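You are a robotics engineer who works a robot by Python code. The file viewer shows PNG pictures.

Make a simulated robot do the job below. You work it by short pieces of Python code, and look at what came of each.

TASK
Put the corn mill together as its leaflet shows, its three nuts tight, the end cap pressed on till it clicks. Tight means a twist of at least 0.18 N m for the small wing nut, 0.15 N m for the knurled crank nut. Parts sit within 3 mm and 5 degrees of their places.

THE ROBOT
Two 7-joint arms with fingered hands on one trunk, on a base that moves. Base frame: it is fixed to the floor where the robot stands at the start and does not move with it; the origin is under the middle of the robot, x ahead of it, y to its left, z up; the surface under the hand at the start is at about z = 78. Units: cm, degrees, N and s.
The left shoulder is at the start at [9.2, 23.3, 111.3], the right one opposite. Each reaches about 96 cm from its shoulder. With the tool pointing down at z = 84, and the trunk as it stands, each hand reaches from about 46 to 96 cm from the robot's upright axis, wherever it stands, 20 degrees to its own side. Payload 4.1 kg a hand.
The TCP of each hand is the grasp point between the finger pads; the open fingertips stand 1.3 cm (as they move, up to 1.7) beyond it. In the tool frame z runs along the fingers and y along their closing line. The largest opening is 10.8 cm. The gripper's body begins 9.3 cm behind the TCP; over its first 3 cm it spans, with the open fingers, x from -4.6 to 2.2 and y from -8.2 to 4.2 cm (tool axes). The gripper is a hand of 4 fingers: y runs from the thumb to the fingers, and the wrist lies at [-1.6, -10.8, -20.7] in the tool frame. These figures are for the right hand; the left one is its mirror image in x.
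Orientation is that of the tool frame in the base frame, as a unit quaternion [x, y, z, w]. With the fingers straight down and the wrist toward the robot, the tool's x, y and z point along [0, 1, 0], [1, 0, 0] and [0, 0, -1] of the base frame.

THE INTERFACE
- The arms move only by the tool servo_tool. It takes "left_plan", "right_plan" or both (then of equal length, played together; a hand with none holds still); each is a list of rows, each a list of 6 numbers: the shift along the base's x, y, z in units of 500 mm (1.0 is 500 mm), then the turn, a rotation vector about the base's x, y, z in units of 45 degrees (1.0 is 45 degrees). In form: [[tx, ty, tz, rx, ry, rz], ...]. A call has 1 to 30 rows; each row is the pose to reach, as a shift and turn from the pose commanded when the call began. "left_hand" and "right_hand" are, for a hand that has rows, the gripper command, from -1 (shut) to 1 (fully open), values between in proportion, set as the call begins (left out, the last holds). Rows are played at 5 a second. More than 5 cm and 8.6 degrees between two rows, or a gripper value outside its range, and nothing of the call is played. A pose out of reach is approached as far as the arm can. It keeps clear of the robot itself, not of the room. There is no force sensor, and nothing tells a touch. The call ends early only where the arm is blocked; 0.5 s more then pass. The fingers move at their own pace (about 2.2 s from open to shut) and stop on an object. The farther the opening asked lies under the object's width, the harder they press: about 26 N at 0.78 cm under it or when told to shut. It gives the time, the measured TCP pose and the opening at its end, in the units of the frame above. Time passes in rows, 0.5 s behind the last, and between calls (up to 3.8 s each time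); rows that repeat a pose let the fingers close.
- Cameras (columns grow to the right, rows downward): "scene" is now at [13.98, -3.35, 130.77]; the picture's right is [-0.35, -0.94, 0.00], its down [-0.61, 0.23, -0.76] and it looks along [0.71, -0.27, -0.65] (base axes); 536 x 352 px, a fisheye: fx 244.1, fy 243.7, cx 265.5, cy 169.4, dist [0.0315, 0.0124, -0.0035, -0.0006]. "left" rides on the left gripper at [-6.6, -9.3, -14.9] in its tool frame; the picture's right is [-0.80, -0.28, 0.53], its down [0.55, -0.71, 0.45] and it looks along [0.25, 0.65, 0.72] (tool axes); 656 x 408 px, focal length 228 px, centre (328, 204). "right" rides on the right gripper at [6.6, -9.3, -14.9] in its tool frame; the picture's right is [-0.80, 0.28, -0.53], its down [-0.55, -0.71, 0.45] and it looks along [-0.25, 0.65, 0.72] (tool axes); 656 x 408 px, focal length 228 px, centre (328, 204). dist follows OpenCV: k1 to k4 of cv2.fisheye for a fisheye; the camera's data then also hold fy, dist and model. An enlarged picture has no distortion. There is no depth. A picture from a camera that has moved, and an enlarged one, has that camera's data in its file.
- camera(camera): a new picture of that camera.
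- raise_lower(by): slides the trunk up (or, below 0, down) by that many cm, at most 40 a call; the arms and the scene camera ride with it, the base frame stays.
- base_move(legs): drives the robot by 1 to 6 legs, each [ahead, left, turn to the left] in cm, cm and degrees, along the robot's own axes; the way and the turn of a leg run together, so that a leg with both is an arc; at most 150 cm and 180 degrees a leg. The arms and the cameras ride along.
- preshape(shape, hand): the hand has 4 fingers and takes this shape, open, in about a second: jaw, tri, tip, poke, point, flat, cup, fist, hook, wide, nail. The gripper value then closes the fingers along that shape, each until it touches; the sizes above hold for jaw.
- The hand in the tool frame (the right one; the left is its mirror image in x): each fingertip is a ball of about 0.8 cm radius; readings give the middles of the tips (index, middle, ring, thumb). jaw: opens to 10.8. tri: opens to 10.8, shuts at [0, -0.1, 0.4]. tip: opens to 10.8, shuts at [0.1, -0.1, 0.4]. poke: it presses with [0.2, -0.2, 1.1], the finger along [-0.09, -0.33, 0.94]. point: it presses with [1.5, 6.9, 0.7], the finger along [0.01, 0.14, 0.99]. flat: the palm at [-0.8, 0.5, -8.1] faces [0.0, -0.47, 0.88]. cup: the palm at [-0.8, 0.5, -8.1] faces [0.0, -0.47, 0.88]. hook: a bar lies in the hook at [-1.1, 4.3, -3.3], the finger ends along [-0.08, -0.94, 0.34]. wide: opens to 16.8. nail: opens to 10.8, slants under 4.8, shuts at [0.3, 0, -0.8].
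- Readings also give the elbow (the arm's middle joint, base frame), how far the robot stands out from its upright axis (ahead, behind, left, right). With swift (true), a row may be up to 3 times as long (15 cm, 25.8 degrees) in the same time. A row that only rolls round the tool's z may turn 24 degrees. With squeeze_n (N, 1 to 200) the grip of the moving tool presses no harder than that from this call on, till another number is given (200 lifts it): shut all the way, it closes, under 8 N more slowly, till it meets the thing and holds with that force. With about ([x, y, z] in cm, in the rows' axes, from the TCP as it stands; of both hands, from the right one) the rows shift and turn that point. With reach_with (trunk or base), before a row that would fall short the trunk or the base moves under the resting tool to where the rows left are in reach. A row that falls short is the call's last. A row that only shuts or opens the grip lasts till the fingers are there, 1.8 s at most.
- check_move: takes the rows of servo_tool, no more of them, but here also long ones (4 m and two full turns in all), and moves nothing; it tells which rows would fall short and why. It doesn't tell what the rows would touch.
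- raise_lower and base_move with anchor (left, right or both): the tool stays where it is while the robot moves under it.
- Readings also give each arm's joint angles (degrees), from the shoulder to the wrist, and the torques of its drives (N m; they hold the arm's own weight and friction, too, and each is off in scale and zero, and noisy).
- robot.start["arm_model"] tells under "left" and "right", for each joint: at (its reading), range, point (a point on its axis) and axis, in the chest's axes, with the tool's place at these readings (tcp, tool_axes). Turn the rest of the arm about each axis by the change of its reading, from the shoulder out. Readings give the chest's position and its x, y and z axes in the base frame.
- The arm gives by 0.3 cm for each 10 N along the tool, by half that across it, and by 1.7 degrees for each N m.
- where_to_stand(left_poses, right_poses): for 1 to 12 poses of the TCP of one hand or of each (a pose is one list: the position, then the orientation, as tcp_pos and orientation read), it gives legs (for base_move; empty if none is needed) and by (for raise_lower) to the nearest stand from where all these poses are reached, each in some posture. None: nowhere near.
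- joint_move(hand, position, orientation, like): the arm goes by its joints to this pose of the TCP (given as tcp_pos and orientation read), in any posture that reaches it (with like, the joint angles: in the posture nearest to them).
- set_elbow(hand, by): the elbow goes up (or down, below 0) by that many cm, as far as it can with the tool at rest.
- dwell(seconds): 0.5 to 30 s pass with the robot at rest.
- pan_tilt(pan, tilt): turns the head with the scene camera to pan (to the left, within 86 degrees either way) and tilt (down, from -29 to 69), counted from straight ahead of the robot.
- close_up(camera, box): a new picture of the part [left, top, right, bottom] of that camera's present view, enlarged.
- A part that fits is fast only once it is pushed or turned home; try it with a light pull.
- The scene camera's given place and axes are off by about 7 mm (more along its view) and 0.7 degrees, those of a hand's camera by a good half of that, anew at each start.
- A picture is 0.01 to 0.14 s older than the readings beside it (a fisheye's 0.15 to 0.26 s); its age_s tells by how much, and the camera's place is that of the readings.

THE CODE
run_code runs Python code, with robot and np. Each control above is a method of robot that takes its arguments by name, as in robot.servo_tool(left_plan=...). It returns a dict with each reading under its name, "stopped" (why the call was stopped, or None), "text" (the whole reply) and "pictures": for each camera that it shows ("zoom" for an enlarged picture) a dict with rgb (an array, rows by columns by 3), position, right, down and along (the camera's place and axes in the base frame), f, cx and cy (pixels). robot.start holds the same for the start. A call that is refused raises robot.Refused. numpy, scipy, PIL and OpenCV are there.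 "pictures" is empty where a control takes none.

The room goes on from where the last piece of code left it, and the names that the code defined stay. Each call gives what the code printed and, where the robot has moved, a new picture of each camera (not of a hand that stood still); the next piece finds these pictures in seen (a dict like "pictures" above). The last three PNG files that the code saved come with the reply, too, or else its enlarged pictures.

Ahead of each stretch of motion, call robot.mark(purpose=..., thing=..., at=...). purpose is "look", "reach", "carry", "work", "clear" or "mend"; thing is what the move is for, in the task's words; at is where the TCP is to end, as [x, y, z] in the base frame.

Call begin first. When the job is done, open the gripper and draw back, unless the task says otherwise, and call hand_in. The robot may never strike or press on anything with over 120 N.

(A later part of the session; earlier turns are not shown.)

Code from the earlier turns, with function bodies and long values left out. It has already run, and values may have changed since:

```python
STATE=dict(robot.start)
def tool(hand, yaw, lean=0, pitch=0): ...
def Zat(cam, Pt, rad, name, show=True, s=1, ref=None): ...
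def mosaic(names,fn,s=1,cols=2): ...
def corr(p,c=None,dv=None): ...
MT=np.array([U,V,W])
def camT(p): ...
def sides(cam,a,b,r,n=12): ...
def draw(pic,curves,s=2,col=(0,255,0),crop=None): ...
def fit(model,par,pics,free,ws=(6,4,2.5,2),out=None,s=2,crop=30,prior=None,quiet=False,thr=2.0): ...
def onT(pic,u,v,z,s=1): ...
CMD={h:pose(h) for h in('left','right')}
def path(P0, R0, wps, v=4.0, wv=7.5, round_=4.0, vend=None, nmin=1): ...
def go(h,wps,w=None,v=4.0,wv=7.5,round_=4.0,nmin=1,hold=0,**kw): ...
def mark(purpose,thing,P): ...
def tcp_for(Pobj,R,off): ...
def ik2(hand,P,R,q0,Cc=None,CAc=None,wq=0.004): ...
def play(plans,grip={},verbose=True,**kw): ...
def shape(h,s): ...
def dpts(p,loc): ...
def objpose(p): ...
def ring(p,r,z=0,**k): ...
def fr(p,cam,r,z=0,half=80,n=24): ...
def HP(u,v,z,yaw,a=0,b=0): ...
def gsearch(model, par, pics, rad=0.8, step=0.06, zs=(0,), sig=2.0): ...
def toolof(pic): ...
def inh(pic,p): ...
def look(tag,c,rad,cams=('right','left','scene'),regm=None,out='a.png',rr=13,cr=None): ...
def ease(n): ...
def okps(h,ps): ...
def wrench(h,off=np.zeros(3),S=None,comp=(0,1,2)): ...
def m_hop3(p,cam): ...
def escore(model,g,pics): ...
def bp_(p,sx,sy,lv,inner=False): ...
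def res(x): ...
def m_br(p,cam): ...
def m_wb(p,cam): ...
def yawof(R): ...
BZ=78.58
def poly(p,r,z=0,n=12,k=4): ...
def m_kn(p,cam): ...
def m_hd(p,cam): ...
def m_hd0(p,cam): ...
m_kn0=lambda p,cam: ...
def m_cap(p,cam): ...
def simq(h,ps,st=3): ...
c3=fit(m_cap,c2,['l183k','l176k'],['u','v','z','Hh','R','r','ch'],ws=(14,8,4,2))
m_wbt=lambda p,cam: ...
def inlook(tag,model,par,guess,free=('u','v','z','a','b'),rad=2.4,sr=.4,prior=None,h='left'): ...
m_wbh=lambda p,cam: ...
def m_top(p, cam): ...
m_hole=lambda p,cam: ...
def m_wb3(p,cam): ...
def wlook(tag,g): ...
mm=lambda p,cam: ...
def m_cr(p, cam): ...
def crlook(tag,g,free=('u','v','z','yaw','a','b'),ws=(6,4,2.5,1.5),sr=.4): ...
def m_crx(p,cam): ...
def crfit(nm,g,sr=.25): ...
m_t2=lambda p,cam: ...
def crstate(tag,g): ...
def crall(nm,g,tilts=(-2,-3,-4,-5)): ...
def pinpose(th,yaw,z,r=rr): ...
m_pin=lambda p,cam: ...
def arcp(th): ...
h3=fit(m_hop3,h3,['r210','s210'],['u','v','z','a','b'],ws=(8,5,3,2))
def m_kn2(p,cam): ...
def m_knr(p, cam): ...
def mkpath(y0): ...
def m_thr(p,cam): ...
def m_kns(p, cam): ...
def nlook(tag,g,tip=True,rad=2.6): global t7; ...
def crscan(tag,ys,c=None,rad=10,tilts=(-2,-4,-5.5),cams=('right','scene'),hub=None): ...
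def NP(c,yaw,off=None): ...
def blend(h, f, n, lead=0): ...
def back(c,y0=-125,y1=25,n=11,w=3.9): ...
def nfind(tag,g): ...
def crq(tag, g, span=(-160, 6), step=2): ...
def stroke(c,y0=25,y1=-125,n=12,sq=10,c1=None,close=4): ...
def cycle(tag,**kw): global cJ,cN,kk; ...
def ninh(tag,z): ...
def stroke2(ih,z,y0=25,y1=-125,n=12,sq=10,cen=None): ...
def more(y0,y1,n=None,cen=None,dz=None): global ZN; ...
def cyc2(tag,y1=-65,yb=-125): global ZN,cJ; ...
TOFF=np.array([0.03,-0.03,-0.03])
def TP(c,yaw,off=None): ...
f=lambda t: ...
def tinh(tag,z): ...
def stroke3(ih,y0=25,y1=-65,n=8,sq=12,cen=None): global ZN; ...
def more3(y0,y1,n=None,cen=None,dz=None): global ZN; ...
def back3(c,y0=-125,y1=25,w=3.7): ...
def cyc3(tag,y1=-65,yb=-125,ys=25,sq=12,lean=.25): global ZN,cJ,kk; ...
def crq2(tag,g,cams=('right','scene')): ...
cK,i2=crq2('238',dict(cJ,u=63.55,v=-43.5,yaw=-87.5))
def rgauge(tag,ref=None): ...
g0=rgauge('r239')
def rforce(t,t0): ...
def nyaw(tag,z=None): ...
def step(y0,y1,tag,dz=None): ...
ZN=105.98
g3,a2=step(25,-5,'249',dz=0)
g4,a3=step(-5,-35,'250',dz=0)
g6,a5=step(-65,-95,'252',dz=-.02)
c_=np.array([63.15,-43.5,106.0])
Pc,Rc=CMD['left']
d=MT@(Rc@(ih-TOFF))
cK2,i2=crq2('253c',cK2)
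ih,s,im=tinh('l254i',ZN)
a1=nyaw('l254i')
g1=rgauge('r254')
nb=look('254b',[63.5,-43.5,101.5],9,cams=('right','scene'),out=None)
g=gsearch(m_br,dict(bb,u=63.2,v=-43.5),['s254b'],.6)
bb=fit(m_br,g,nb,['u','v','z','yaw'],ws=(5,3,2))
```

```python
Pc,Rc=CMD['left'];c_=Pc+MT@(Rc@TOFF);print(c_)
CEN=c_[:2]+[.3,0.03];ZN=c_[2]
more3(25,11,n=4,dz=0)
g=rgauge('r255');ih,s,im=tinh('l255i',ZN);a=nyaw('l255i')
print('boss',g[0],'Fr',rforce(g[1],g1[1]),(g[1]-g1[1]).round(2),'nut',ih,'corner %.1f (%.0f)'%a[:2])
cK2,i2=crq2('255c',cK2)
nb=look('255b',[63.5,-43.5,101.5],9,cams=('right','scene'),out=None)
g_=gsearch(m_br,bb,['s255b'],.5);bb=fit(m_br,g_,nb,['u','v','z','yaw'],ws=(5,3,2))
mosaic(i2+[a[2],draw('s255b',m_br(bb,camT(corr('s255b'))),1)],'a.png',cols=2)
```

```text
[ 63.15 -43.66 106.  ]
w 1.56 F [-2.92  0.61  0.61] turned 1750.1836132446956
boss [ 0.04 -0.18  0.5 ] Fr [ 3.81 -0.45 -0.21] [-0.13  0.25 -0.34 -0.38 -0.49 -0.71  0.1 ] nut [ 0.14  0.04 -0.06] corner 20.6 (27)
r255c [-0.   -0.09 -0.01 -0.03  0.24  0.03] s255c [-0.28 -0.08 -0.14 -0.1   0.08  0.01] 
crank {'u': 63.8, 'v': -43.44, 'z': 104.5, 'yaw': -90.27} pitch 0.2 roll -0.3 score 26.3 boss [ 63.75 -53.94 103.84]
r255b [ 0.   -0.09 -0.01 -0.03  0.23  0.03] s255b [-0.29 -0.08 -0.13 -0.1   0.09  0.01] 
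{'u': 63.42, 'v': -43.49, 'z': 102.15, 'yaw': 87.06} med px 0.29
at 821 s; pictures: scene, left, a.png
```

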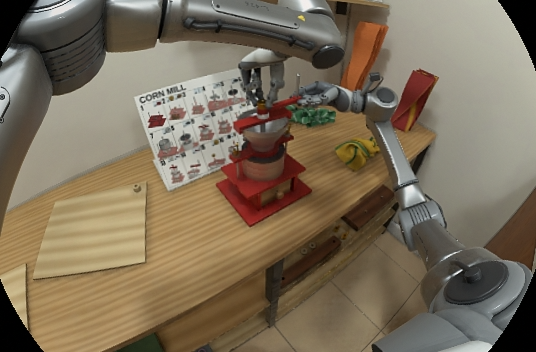

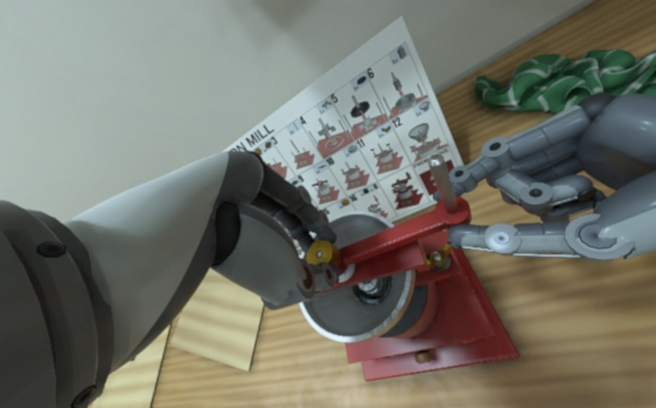

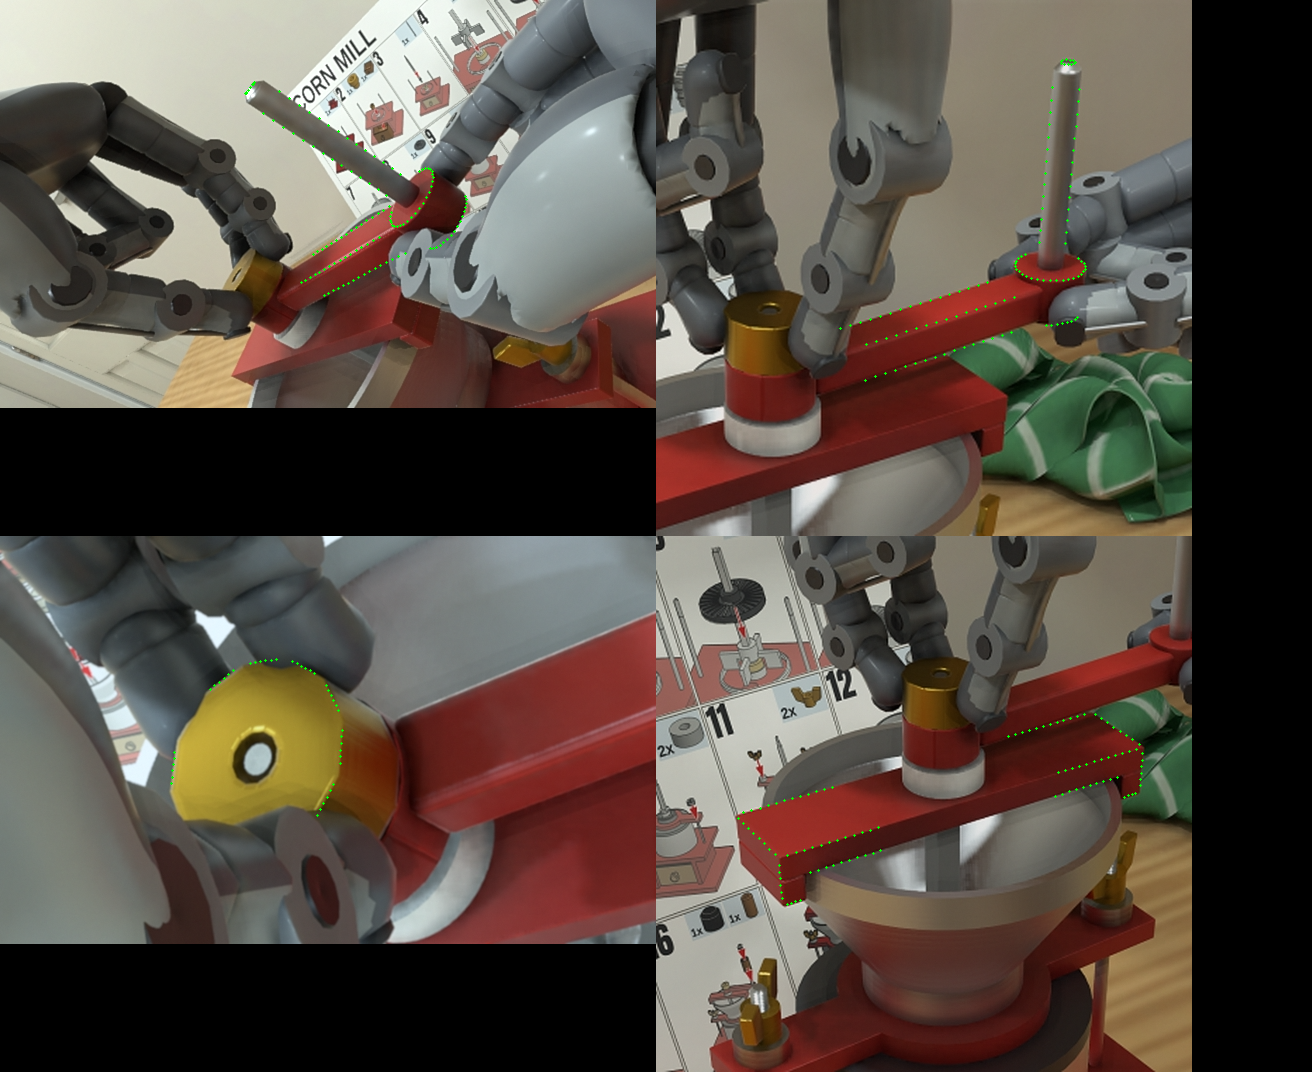

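```python
def m_hd(p,cam):
    a=dpts(p,[[0,0,-p['ch']-.1]])[0];b=dpts(p,[[0,0,-p['Hh']+p['ch']+.1]])[0];cs=[];u=p.get('use','tsb')
    if 't' in u: cs+=[ring(p,p['R'],-p['ch'],n=36),ring(p,p['R']-p['cr'],0,n=26),ring(p,p['ro'],0,n=20),ring(p,p['r'],-p['ci'],n=16)]
    if 's' in u: cs+=sides(cam,a,b,p['R'],12)
    if 'b' in u: cs.append(fr(p,cam,p['R'],-p['Hh']+p['cb'],70,16))
    return cs
best=[]
for z in np.arange(83.0,84.2,.1):
    c=onT('l212d',215,257,z);g=dict(u=c[0],v=c[1],z=z,R=1.41,r=.46,ro=.7,ci=.25,ch=.25,cr=.25,cb=.2,Hh=z-BZ,a=0,b=0);g=gsearch(m_hd,g,['l212d'],.15,.03);best.append((escore(m_hd,g,['l212d']),g))
g=max(best,key=lambda t:t[0])[1]
hd=fit(lambda p,cam:m_hd(dict(p,Hh=p['z']-BZ),cam),g,['l212d'],['u','v','z','R','r','ro','ch','cr','ci'],ws=(6,4,2));hd['Hh']=hd['z']-BZ
draw('l212d',m_hd(hd,camT(corr('l212d'))),2).save('a.png')
HOFF=np.array([0.03,-0.03,-0.8])
pin=dpts(cK2,[[10.5,0,6.1]])[0];print(pin)
P0,R0=CMD['left']
for y in (0,20):
    Rg=tool('left',y);Pg=tcp_for([hd['u'],hd['v'],hd['z']],Rg,HOFF)
    wps=[(P0+[0,0,5],None),([66,-25,112],tool('left',-5)),([70,10,104],tool('left',-5)),(Pg+[1.5,-4,9],Rg),(Pg+[0,0,3],Rg),(Pg,Rg)]
    ps=path(*CMD['left'],wps,4.6,7.5,3.5);print(y,len(ps),okps('left',ps[1::2]+[ps[-1]]))
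for y in (10,-5,-20,-35):
    Rg=tool('left',y);ps=path(*CMD['left'],[(P0+[0,0,10],Rg),(tcp_for(pin+[0,0,6.2],Rg,HOFF),Rg),(tcp_for(pin+[0,0,-1.2],Rg,HOFF),Rg)],3,7.5,1);print(y,okps('left',ps))
    q=STATE['left_joint angles']
    for P_,R_ in ps[:-3]: q,e=ik2('left',P_,R_,q)
    print(q.round(0))
```

```text
{'u': 60.33, 'v': 64.46, 'z': 83.53, 'R': 1.41, 'r': 0.46, 'ro': 0.66, 'ch': 0.31, 'cr': 0.3, 'ci': 0.2} med px 0.14
[ 63.78 -53.92 110.64]
0 29 (True, 'every row is in reach')
20 29 (True, 'every row is in reach')
10 (False, "left hand would fall short: row 6, 7, 8, 9, 10, 11, 12 (row 6: the arm would meet the robot's body; short by 0.9 cm and 0.0 degrees; no clear posture reaches the last pos")
[129. -16. -86.  21.  90. -91.  85.]
-5 (False, "left hand would fall short: row 7, 8, 9, 10, 11, 12 (row 7: the arm would meet the robot's body; short by 0.9 cm and 0.0 degrees; the last pose is in reach with the trunk")
[129. -15. -84.  21.  90. -85.  72.]
-20 (False, "left hand would fall short: row 8, 9 (row 8: the arm would meet the robot's body; short by 1.9 cm and 0.0 degrees; another posture of the arm reaches the last pose; with ")
[127.  -6. -83.  36.  92. -79.  65.]
-35 (True, 'every row is in reach')
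[125.   0. -80.  46.  92. -72.  56.]
at 821 s; pictures: scene, a.png
```

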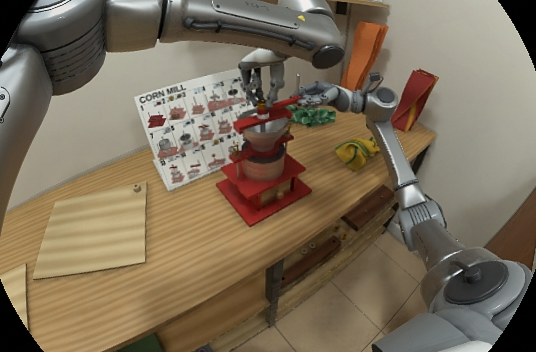

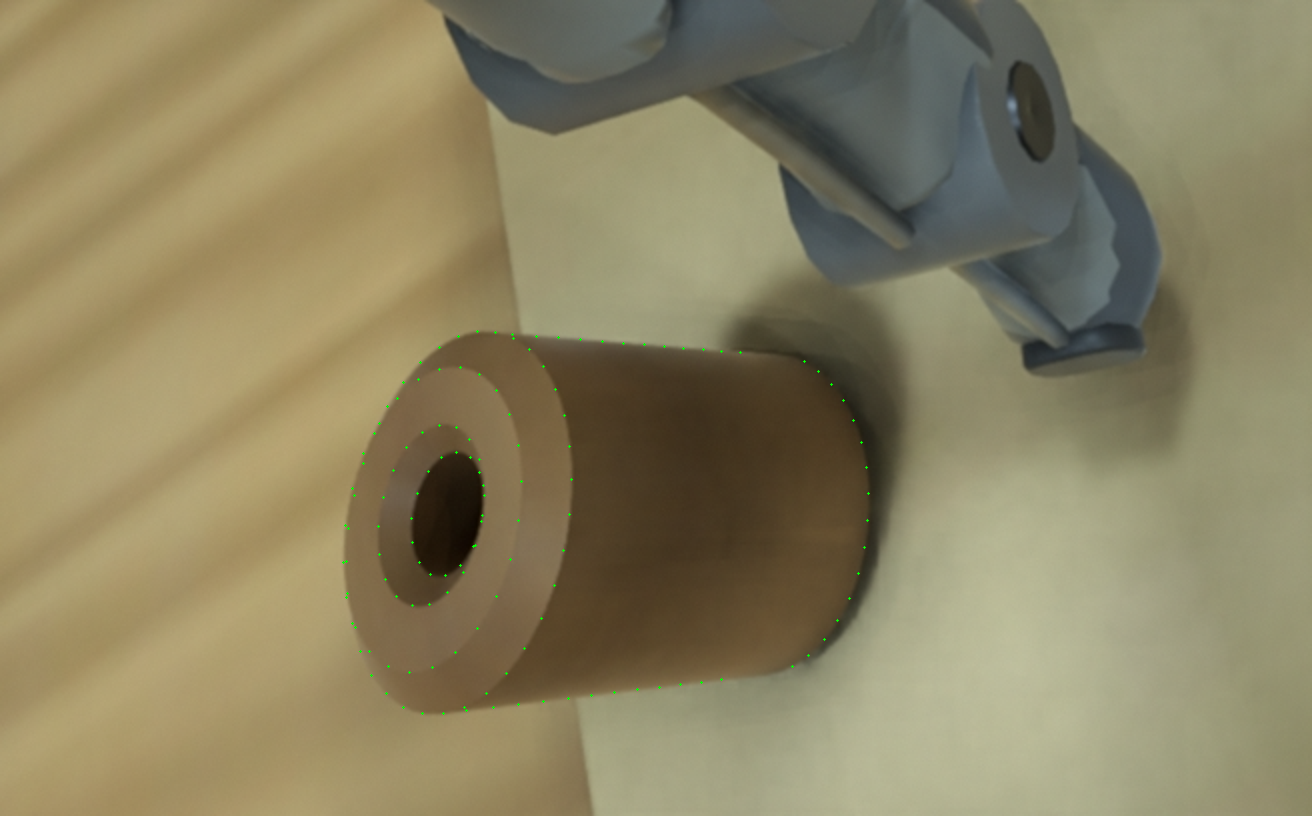

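```python
HOFF=np.array([0.03,-0.03,-1.6]);P0,R0=CMD['left']
mark('clear','knurled crank nut',P0+[0,0,5])
play({'left':[(P0,R0),(P0,R0),(P0+[0,0,.2],R0)]},{'left':4.4},verbose=False)
Rg=tool('left',0);Pg=tcp_for([hd['u'],hd['v'],hd['z']],Rg,HOFF)
wps=[(P0+[0,0,5],None),([66,-25,112],tool('left',-5)),([70,10,104],tool('left',-5)),(Pg+[1.5,-4,10],Rg),(Pg+[0,0,4],Rg)]
ps=path(*CMD['left'],wps,4.6,7.5,3.5);ok=okps('left',ps);print(len(ps),ok);assert ok[0]
mark('reach','wooden handle',Pg)
play({'left':ps})
Zat('left',[hd['u'],hd['v'],82.3],3.4,'l256',False)
h1=gsearch(m_hd,dict(hd,use='ts'),['l256'],.5,.04);h1=fit(m_hd,h1,['l256'],['u','v'],ws=(5,3,2));print(inh('l256',h1),escore(m_hd,h1,['l256']))
cK2,i2=crq2('256c',cK2)
nb=look('256b',[63.5,-43.5,101.5],9,cams=('right','scene'),out=None)
g_=gsearch(m_br,bb,['s256b'],.5);bb=fit(m_br,g_,nb,['u','v','z','yaw'],ws=(5,3,2))
mosaic([draw('l256',m_hd(h1,camT(corr('l256'))),1),i2[0],i2[1],draw('s256b',m_br(bb,camT(corr('s256b'))),1)],'a.png',cols=2)
```

```text
28 (True, 'every row is in reach')
left t 829.7 T [60.33 64.85 85.85] err [-0.03  0.42 -0.08] [0.   0.   0.06] w 4.33 tips [[-1.05, 3.0, 0.52], [0.84, 2.95, 0.31], [2.69, -0.82, -5.99], [0.19, -2.98, 0.32]] q [110.6, 132.3, -129.9, 88.7, 108.9, -40.0, -18.1]
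{'u': 60.31, 'v': 64.4} med px 0.2
[-0.42  0.01  2.33] 22.372900510946096
r256c [-0.05 -0.05  0.04 -0.01  0.2   0.04] s256c [-0.28 -0.05 -0.05 -0.07  0.09 -0.03] 
crank {'u': 63.49, 'v': -43.3, 'z': 104.52, 'yaw': -88.09} pitch 0.6 roll 0.5 score 26.8 boss [ 63.85 -53.8  103.92]
r256b [-0.04 -0.05  0.04 -0.01  0.19  0.04] s256b [-0.28 -0.06 -0.05 -0.08  0.09 -0.04] 
{'u': 63.41, 'v': -43.46, 'z': 102.13, 'yaw': 87.07} med px 0.28
at 830 s; pictures: scene, left, a.png
```

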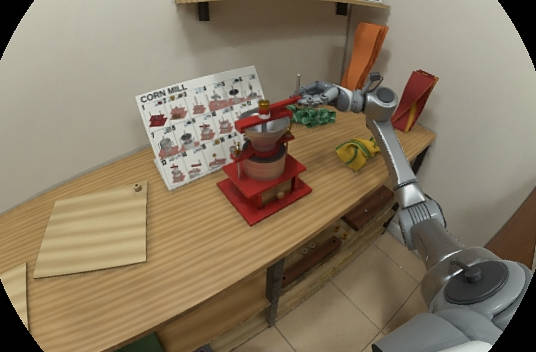

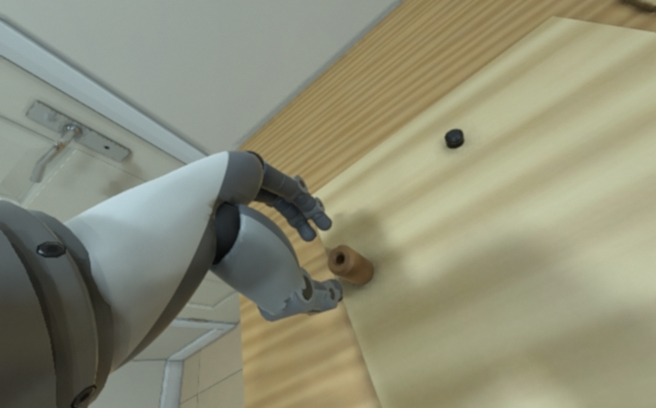

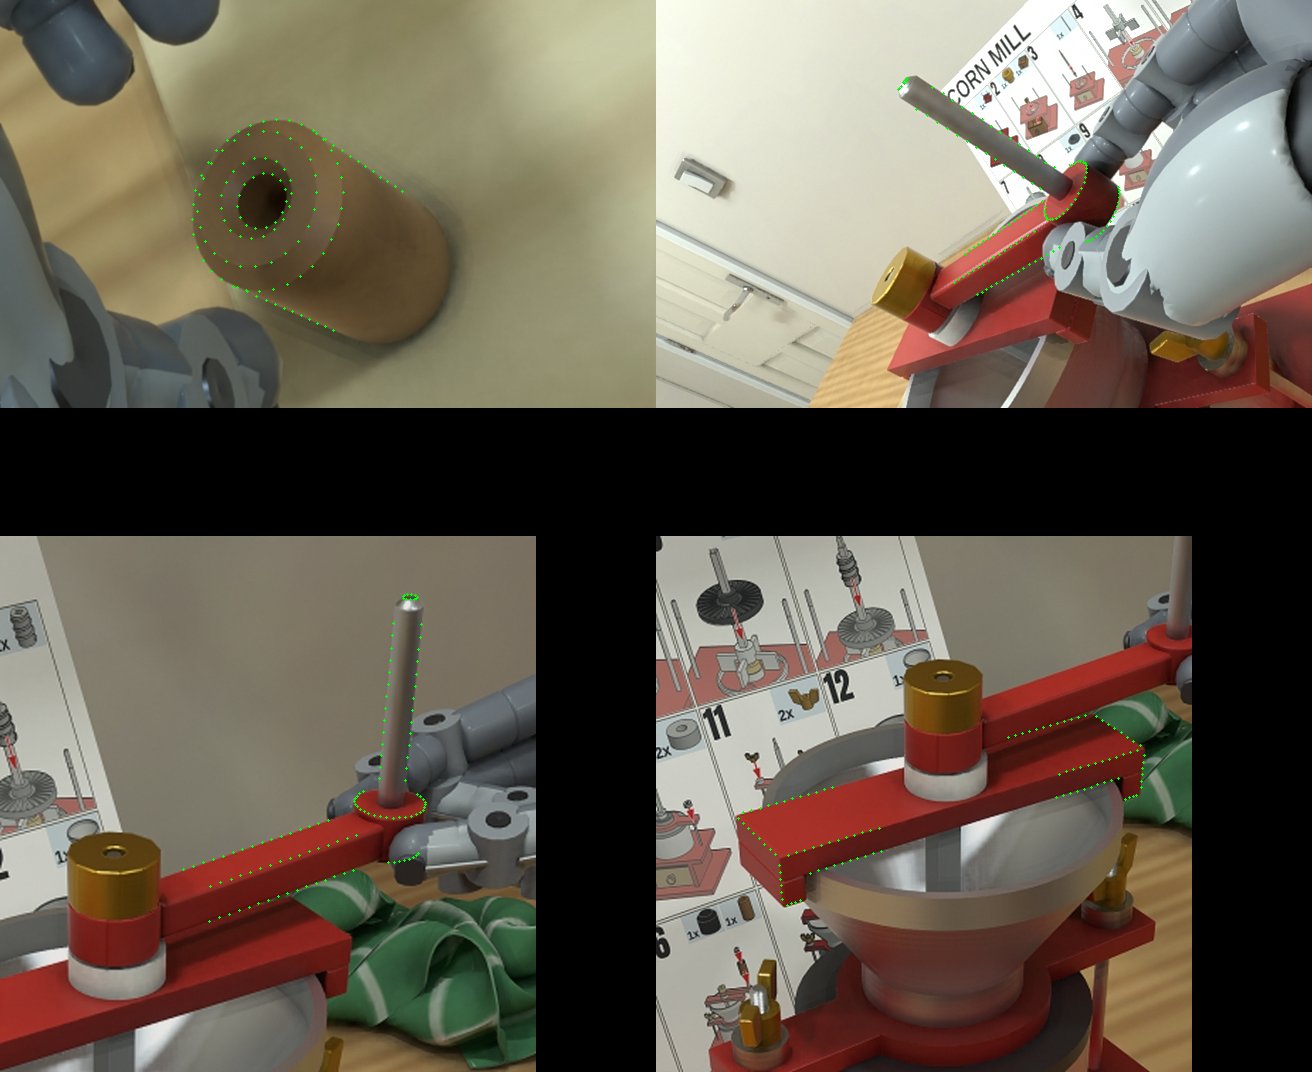

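```python
Pc,Rc=CMD['left'];d=MT@(Rc@(inh('l256',h1)-HOFF));d[1]*=.55
go('left',[(Pc+d,Rc)],v=1.2)
Zat('left',[hd['u'],hd['v'],82.6],3.0,'l257',False)
h1=gsearch(m_hd,dict(h1,use='t'),['l257'],.5,.04);h1=fit(m_hd,h1,['l257'],['u','v'],ws=(5,3,2));ih=inh('l257',h1);print(ih,escore(m_hd,h1,['l257']))
im0=draw('l257',m_hd(h1,camT(corr('l257'))),1)
assert np.hypot(*(ih-HOFF)[:2])<.4
Pc,Rc=CMD['left'];d=MT@(Rc@(ih-HOFF))*[.7,.7,0]
play({'left':[(Pc+d,Rc)]*5},{'left':1.0},squeeze_n=10)
mark('carry','wooden handle',[63.8,-53.9,108])
go('left',[(Pc+d+[0,0,2.0],None)],v=1.0)
h2_,im=inlook('l258',m_hd,dict(hd,use='ts'),HOFF,rad=3.0)
print('right grip',rgauge('r258')[0])
mosaic([im0,im],'a.png',cols=2)
```

```text
left t 832.2 T [60.4  64.2  81.99] err [ 0.01  0.02 -0.02] [-0.09  0.06  0.15] w 4.33 tips [[-1.05, 3.0, 0.52], [0.84, 2.95, 0.31], [2.69, -0.82, -5.99], [0.19, -2.98, 0.32]] q [112.7, 130.5, -138.3, 88.2, 110.7, -33.4, -19.3]
{'u': 60.22, 'v': 64.32} med px 0.27
[ 0.05 -0.19 -1.69] 21.42963649423379
left t 833.7 T [60.39 64.27 81.97] err [ 0.1   0.07 -0.04] [-0.09  0.06  0.15] w 1.8 tips [[-0.99, 1.64, 0.47], [1.04, 1.64, 0.37], [2.7, -0.82, -6.64], [0.12, -1.85, 0.27]] q [112.5, 130.7, -138.1, 88.4, 110.6, -33.4, -19.3]
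left t 835.0 T [60.32 64.27 83.92] err [ 0.04  0.07 -0.09] [-0.09  0.06  0.15] w 1.75 tips [[-0.99, 1.64, 0.47], [1.04, 1.64, 0.37], [2.68, -0.52, -7.08], [0.12, -1.85, 0.27]] q [110.4, 131.5, -133.4, 89.3, 109.6, -36.1, -18.2]
{'u': 60.38, 'v': 64.16, 'z': 85.63, 'a': 1.56, 'b': 1.71} med px 0.23
l258 [-0.14  0.06 -1.8 ] score 22.2
right grip [ 0.04 -0.17  0.53]
at 835 s; pictures: scene, left, a.png
```

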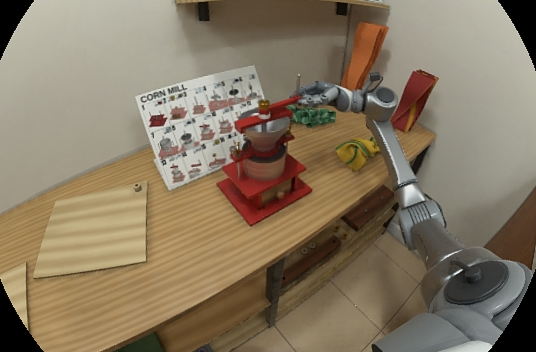

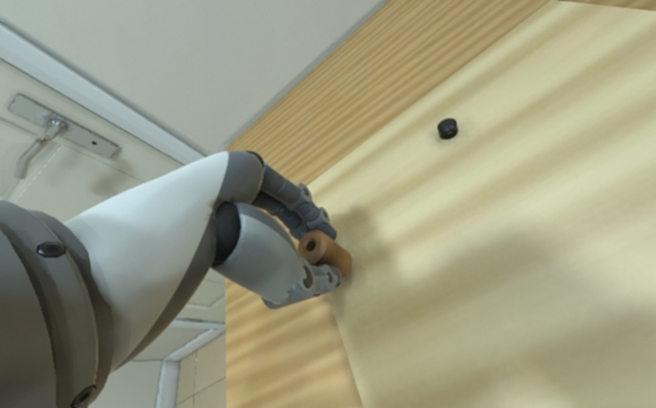

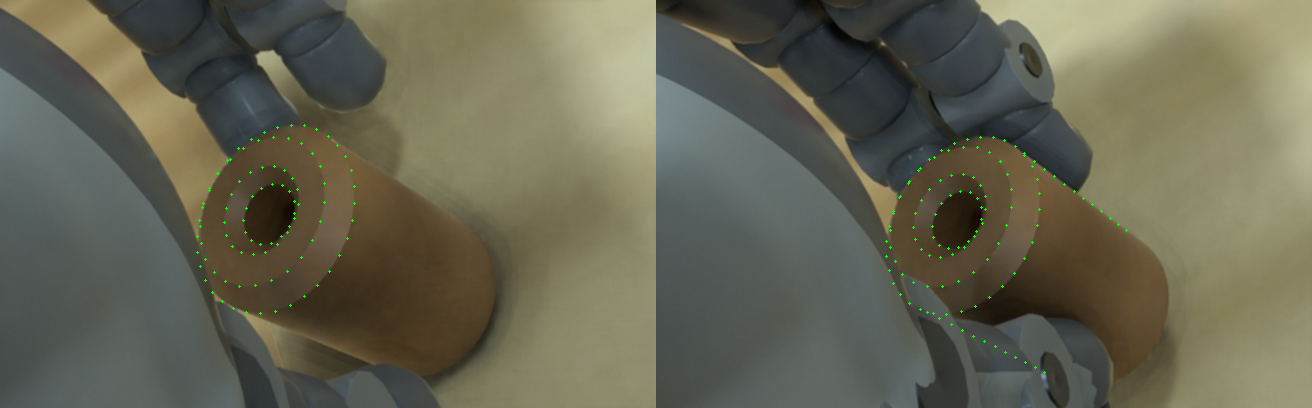

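```python
Pt,Rtl=toolof('l258');Pn,Rn=objpose(dict(h2_,yaw=0,a=.8,b=.8));H=(Rtl.T@((Pn-Pt)@MT),Rtl.T@Rn)
pin=dpts(cK2,[[10.5,0,6.1]])[0];print(pin)
for yh_ in (-38,-45,-52):
    tg=HP(pin[0],pin[1],pin[2]+6.0,yh_);P0,R0=CMD['left']
    wps=[(P0+[1.5,-3,7],None),([70.5,10,103],tool('left',-15)),([67,-28,113],tool('left',-30)),(tg[0]+[0.3,4,0.7],tg[1]),tg]
    ps=path(*CMD['left'],wps,4.6,7.5,4);ok=okps('left',ps[-30:] if len(ps)<=30 else ps[1::2]+[ps[-1]]);print(yh_,len(ps),ok)
    if ok[0]: break
assert ok[0]
play({'left':ps})
def hlook(tag,g,pinfit=True,rad=4.6,zc=-3.5):
    global pn
    nm=look(tag,[g['u'],g['v'],g['z']+zc],rad,cams=('right','scene'),out=None);g=dict(g,use='tsb');g['ref']=dict(g)
    mo=lambda p,cam:m_hd(dict(p,use='sb' if cam[2]<p['z']+1 else 'tsb'),cam) if False else m_hd(dict(p,use='sb' if cam[0]>40 else 'tsb'),cam)+([fr(p,cam,p['R'],-p['ch'],75,16)] if cam[0]>40 else [])
    p=gsearch(mo,g,nm,.4,.04,zs=(-.2,-.1,0,.1,.2));p=fit(mo,p,nm,['u','v','z','a','b'],ws=(6,4,2.5,1.5));print('bottom',dpts(p,[[0,0,-p['Hh']]])[0],'score',round(escore(mo,p,nm),1))
    if pinfit: pn=gsearch(m_pin,pn,nm,.3,.03,zs=(-.1,0,.1));pn=fit(m_pin,pn,nm,['u','v','z'],ws=(4,2.5,1.5))
    mosaic([draw(n,mo(p,camT(corr(n)))+(m_pin(pn,camT(corr(n))) if pinfit else []),1) for n in nm],'a.png',cols=2);return p
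pn=dict(u=pin[0],v=pin[1],z=pin[2],a=cK2['a'],b=cK2['b'])
h3_=hlook('259',dict(hd,Hh=5.0,cb=.3,u=pin[0],v=pin[1],z=pin[2]+6,a=0,b=0),zc=-4,rad=4.8)
```

```text
[ 63.79 -53.73 110.72]
-38 30 (True, 'every row is in reach')
left t 842.3 T [ 64.02 -53.67 114.81] err [ 0.2  -0.05 -0.11] [-0.03  0.09 -0.13] w 1.71 tips [[-0.87, 1.67, 0.53], [1.09, 1.51, 0.43], [2.68, -0.52, -7.08], [0.12, -1.85, 0.27]] q [125.5, 4.0, -82.9, 51.5, 94.7, -68.4, 55.2]
r259 [ 0.01 -0.08  0.   -0.02  0.17 -0.02] s259 [-0.13 -0.09 -0.09 -0.1   0.04 -0.01] 
{'u': 63.85, 'v': -53.83, 'z': 116.72, 'a': -0.24, 'b': 0.04} med px 0.27
bottom [ 63.85 -53.85 111.72] score 17.9
{'u': 63.68, 'v': -53.96, 'z': 110.75} med px 0.14
at 842 s; pictures: scene, left, a.png
```

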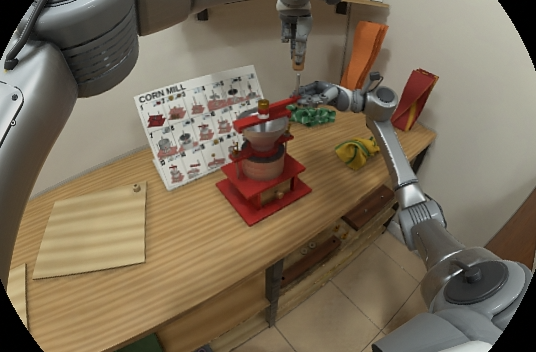

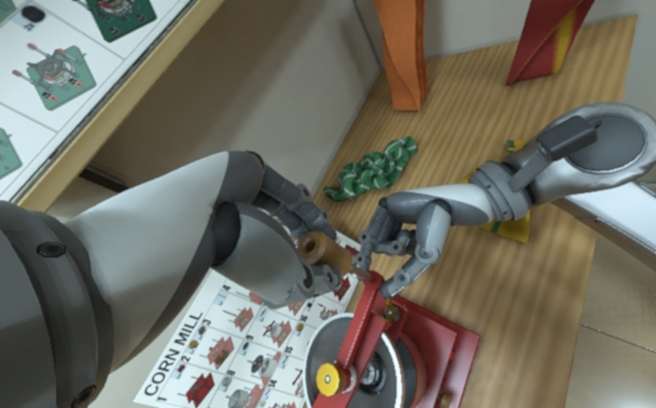

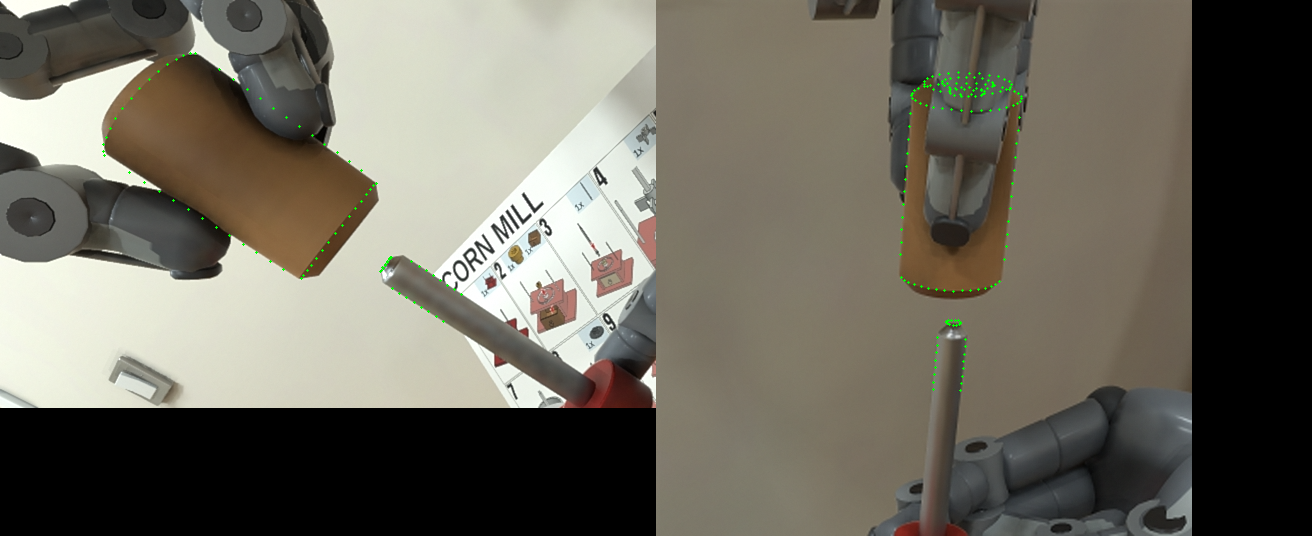

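```python
Pc,Rc=CMD['left']
go('left',[(Pc+[-.1,-.1,-.6],Rc),(Pc+[-.1,-.1,-2.2],Rc)],v=.6,round_=.2)
print(wrench('left')[0])
h4=hlook('260',dict(h3_,u=63.7,v=-53.95,z=114.55),pinfit=False,zc=-4,rad=4.8)
m_pl=lambda p,cam:sides(cam,*dpts(p,[[0,0,-2],[0,0,-5.5]]),.39,14)
pl=fit(m_pl,pn,['r260','s260'],['u','v','a','b'],ws=(5,3,1.5))
```

```text
left t 844.0 T [ 63.78 -53.74 112.65] err [ 0.06 -0.03 -0.07] [-0.03  0.09 -0.13] w 1.71 tips [[-0.87, 1.67, 0.53], [1.09, 1.51, 0.43], [2.68, -0.52, -7.08], [0.12, -1.85, 0.27]] q [124.0, 4.7, -83.9, 55.4, 92.8, -66.8, 58.4]
[0.02 0.53 0.5 ]
r260 [ 0.   -0.06 -0.01 -0.    0.32  0.01] s260 [-0.26 -0.04 -0.14 -0.06  0.1  -0.03] 
{'u': 63.76, 'v': -53.85, 'z': 114.53, 'a': -0.8, 'b': 0.45} med px 0.43
bottom [ 63.72 -53.92 109.53] score 19.6
{'u': 63.75, 'v': -53.96, 'a': 0.14, 'b': -0.47} med px 0.2
at 844 s; pictures: scene, left, a.png
```

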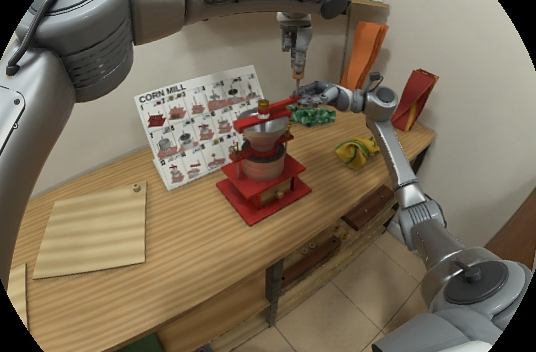

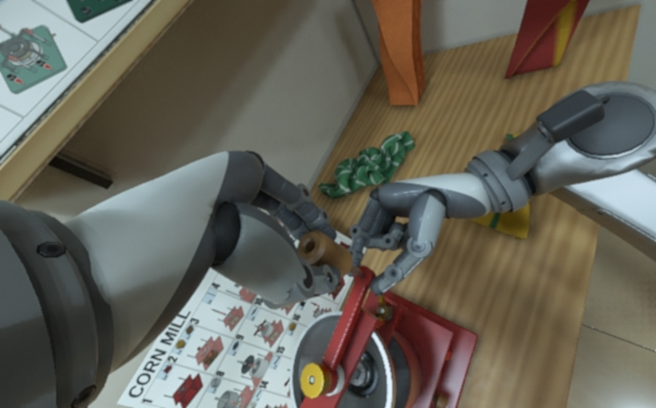

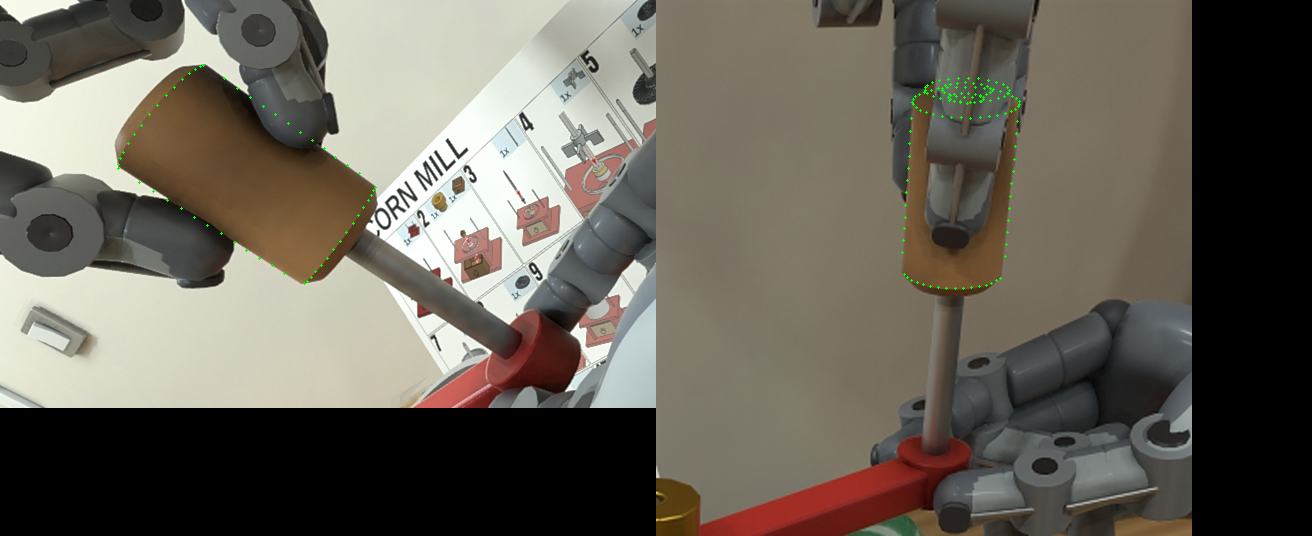

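```python
Pc,Rc=CMD['left']
go('left',[(Pc+[0.02,-.07,-.8],Rc),(Pc+[0.04,-.08,-4.65],Rc)],v=.9,round_=.2)
print(wrench('left')[0])
h5=hlook('261',dict(h4,u=63.76,v=-53.95,z=109.88),pinfit=False,zc=-3,rad=4.8)
print('right grip',rgauge('r261g')[0])
```

```text
left t 845.9 T [ 63.96 -53.84 108.02] err [ 0.2  -0.05 -0.05] [-0.03  0.09 -0.13] w 1.71 tips [[-0.87, 1.67, 0.53], [0.92, 1.49, 0.38], [2.68, -0.52, -7.08], [0.12, -1.85, 0.27]] q [121.4, 5.6, -87.5, 61.7, 89.9, -62.8, 64.0]
[ 0.51  0.81 -0.35]
r261 [-0.   -0.06 -0.   -0.01  0.35 -0.01] s261 [-0.25 -0.03 -0.1  -0.05  0.11 -0.01] 
{'u': 63.83, 'v': -53.87, 'z': 109.94, 'a': -0.34, 'b': 0.89} med px 0.42
bottom [ 63.75 -53.9  104.94] score 19.6
right grip [ 0.01 -0.09  0.58]
at 846 s; pictures: scene, left, a.png
```

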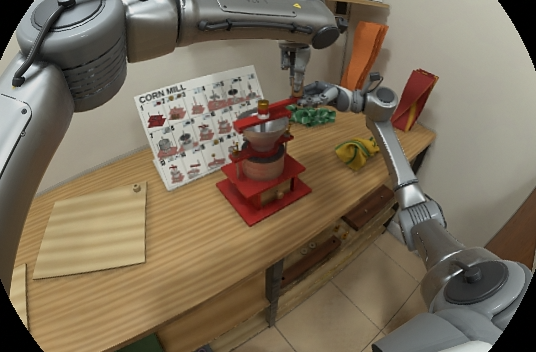

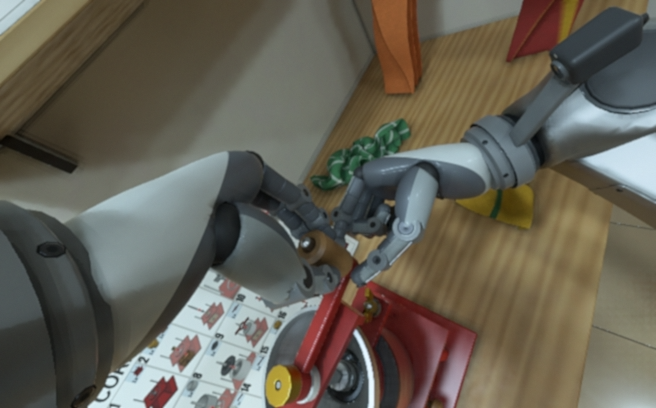

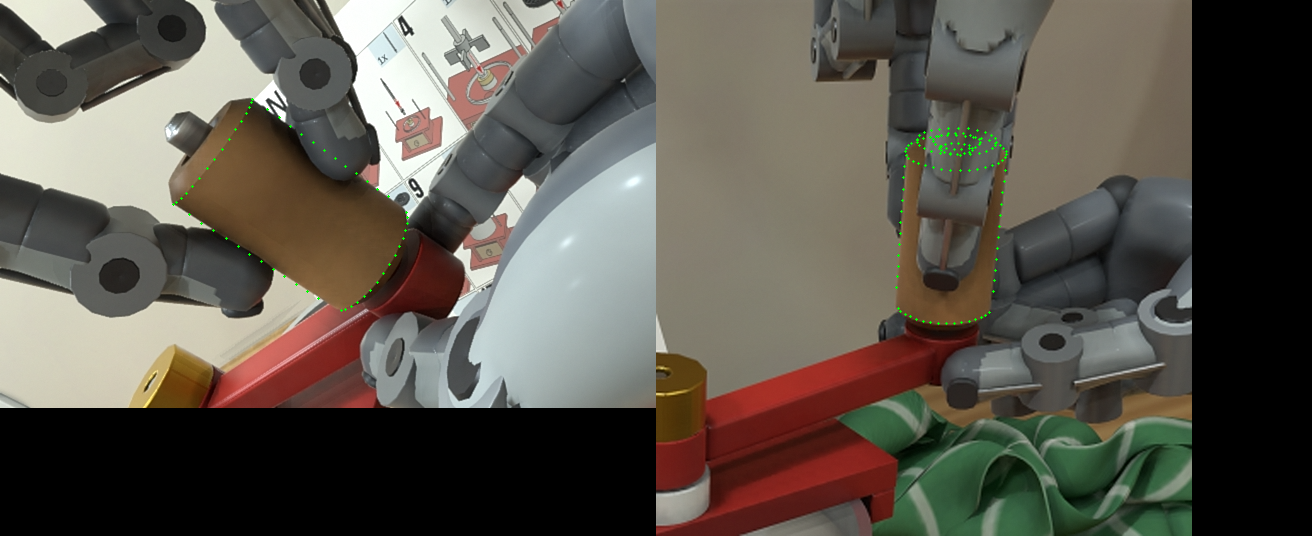

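```python
P0,R0=CMD['left'];Pr,Rr=CMD['right']
cp=dict(c3,u=67.66,v=48.68,z=80.05,Hh=1.47,a=0,b=0)
mark('clear','wooden handle',P0+[0,0,6])
play({'left':[(P0+[0,0,-.15],R0),(P0+[0,0,-.25],R0),(P0+[0,0,-.2],R0)]},{'left':4.2},verbose=False)
Rk=tool('left',-5,0,3);Pk=tcp_for([cp['u'],cp['v'],BZ],Rk,[-.18,-.05,.23])
wps=[(P0+[0,0,5.8],None),([66,-30,113],tool('left',-25)),([70.5,10,103],tool('left',-10)),(Pk+[0.3,-4,9],Rk),(Pk+[0,0,3.6],Rk)]
ps=path(*CMD['left'],wps,4.6,7.5,2.5);ok=okps('left',ps);print(len(ps),ok);assert ok[0]
zt=MT@Rr[:,2];Pr2=Pr+[0,0,-2.25]+0.1*zt
pr=[(Pr,Rr)]*5+[(Pr+(Pr2-Pr)*t,Rr) for t in ease(6)]
mark('reach','end cap',Pk)
play({'left':ps,'right':pr},{'right':3.2})
cK3,i2=crq2('262c',cK2)
nb=look('262b',[63.5,-43.5,101.5],9,cams=('right','scene'),out=None)
g_=gsearch(m_br,bb,['s262b'],.5);bb=fit(m_br,g_,nb,['u','v','z','yaw','a'],ws=(5,3,2))
h3=fit(m_hop3,h3,['s262b'],['u','v'],ws=(8,5,3,2))
mosaic(i2+[draw(n,m_br(bb,camT(corr(n)))+m_hop3(h3,camT(corr(n))),1) for n in nb],'a.png',cols=2)
```

```text
28 (True, 'every row is in reach')
left t 853.9 T [67.85 48.86 82.44] err [0.14 0.   0.03] [-0.03 -0.08  0.16] w 3.98 tips [[-1.01, 2.91, 0.47], [0.87, 2.79, 0.4], [2.65, -0.79, -6.04], [0.24, -3.01, 0.34]] q [88.0, 120.2, -126.6, 110.3, 71.3, -13.6, 31.6]
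right t 853.9 T [ 63.99 -54.2  101.56] err [-0.13 -0.01  0.01] [-0.11  0.09 -0.08] w 3.0 tips [[0.08, 2.35, 0.49], [-0.93, -0.4, -5.15], [-2.64, -0.71, -6.06], [-0.11, -2.37, 0.29]] q [30.5, 40.8, 9.0, 73.1, -68.0, 72.3, -159.2]
r262c [ 0.02 -0.03 -0.02 -0.02  0.15 -0.01] s262c [-0.19 -0.04 -0.15 -0.06  0.03 -0.02] 
crank {'u': 63.44, 'v': -43.73, 'z': 104.61, 'yaw': -87.7} pitch -0.8 roll 0.1 score 19.4 boss [ 63.86 -54.21 103.76]
r262b [ 0.02 -0.03 -0.02 -0.02  0.15 -0.01] s262b [-0.19 -0.04 -0.15 -0.06  0.03 -0.01] 
{'u': 63.4, 'v': -43.47, 'z': 102.15, 'yaw': 87.01, 'a': -0.01} med px 0.24
{'u': 63.59, 'v': -43.45} med px 0.21
at 854 s; pictures: scene, right, left, a.png
```

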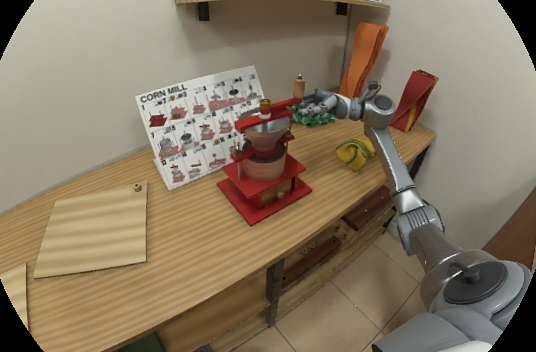

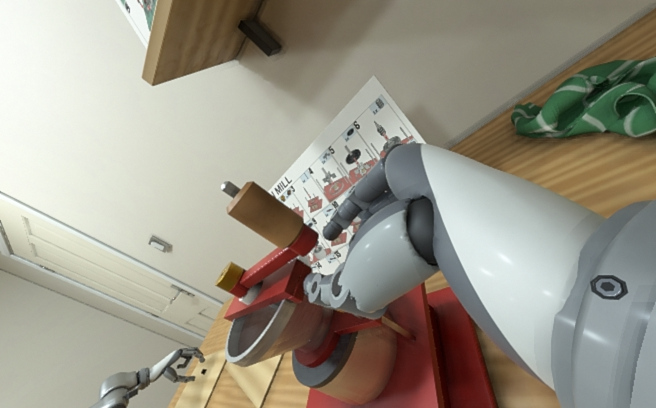

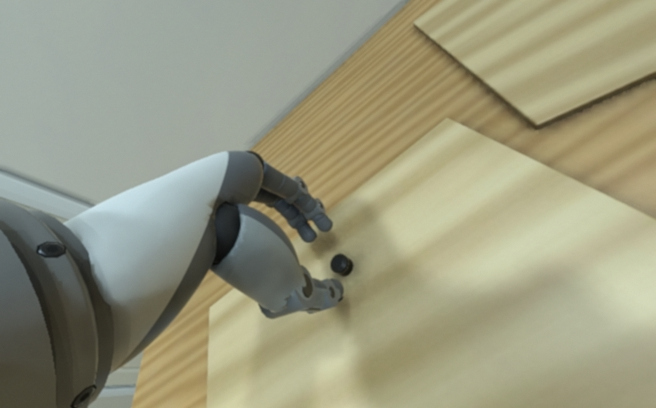

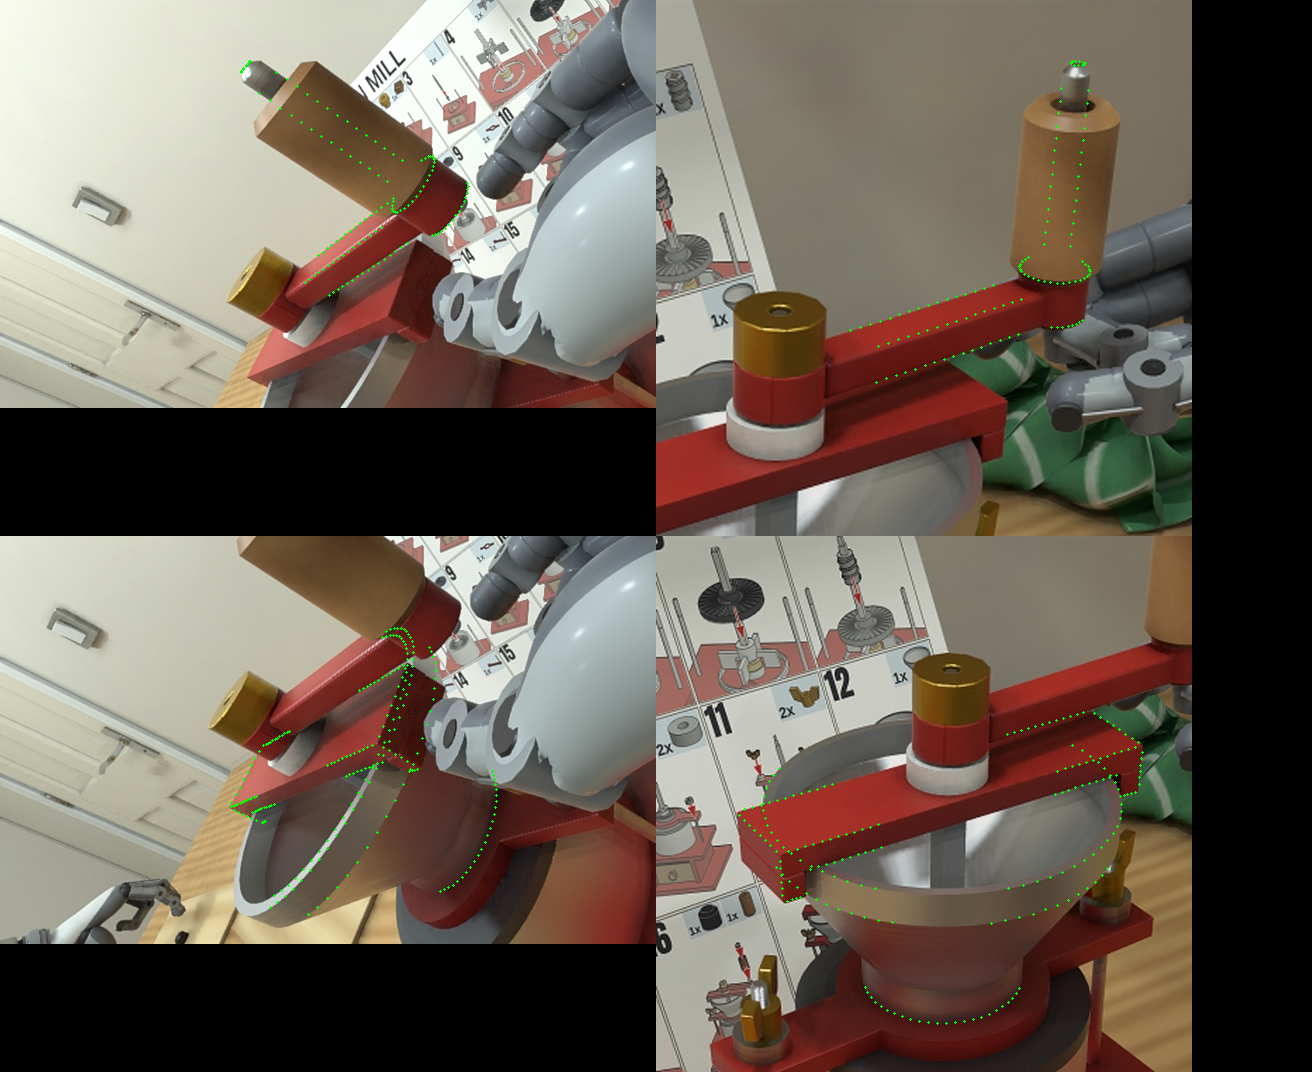

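```python
shape('left','nail')
Zat('left',[cp['u'],cp['v'],79.5],2.0,'l263',False)
q1=gsearch(m_cap,cp,['l263'],.5,.03);q1=fit(m_cap,q1,['l263'],['u','v'],ws=(5,3,2));ih=inh('l263',q1);print(ih,escore(m_cap,q1,['l263']))
q2=fit(m_cap,q1,['l263'],['u','v','R','r','ch','Hh'],ws=(4,2));q2=fit(m_cap,gsearch(m_cap,cp,['l212k'],.4,.03),['l212k'],['u','v','R','r','ch','Hh'],ws=(4,2))
mosaic([draw('l263',m_cap(q1,camT(corr('l263'))),1),draw('l212k',m_cap(q2,camT(corr('l212k'))),1)],'a.png',cols=2)
```

```text
left t 854.8 T [67.82 48.88 82.41] err [ 0.1   0.02 -0.  ] [-0.03 -0.08  0.16] w 9.94 tips [[-0.07, 6.1, 0.26], [0.98, -0.44, -4.8], [2.65, -0.79, -6.04], [0.7, -6.09, 0.23]] q [88.0, 120.2, -126.7, 110.3, 71.1, -13.5, 31.7]
{'u': 67.82, 'v': 48.84} med px 0.32
[-0.12 -0.11  2.34] 20.926496478186593
{'u': 67.82, 'v': 48.84, 'R': 0.9, 'r': 0.58, 'ch': 0.28, 'Hh': 1.46} med px 0.21
{'u': 67.82, 'v': 48.72, 'R': 0.91, 'r': 0.57, 'ch': 0.3, 'Hh': 1.48} med px 0.17
at 855 s; pictures: scene, left, a.png
```

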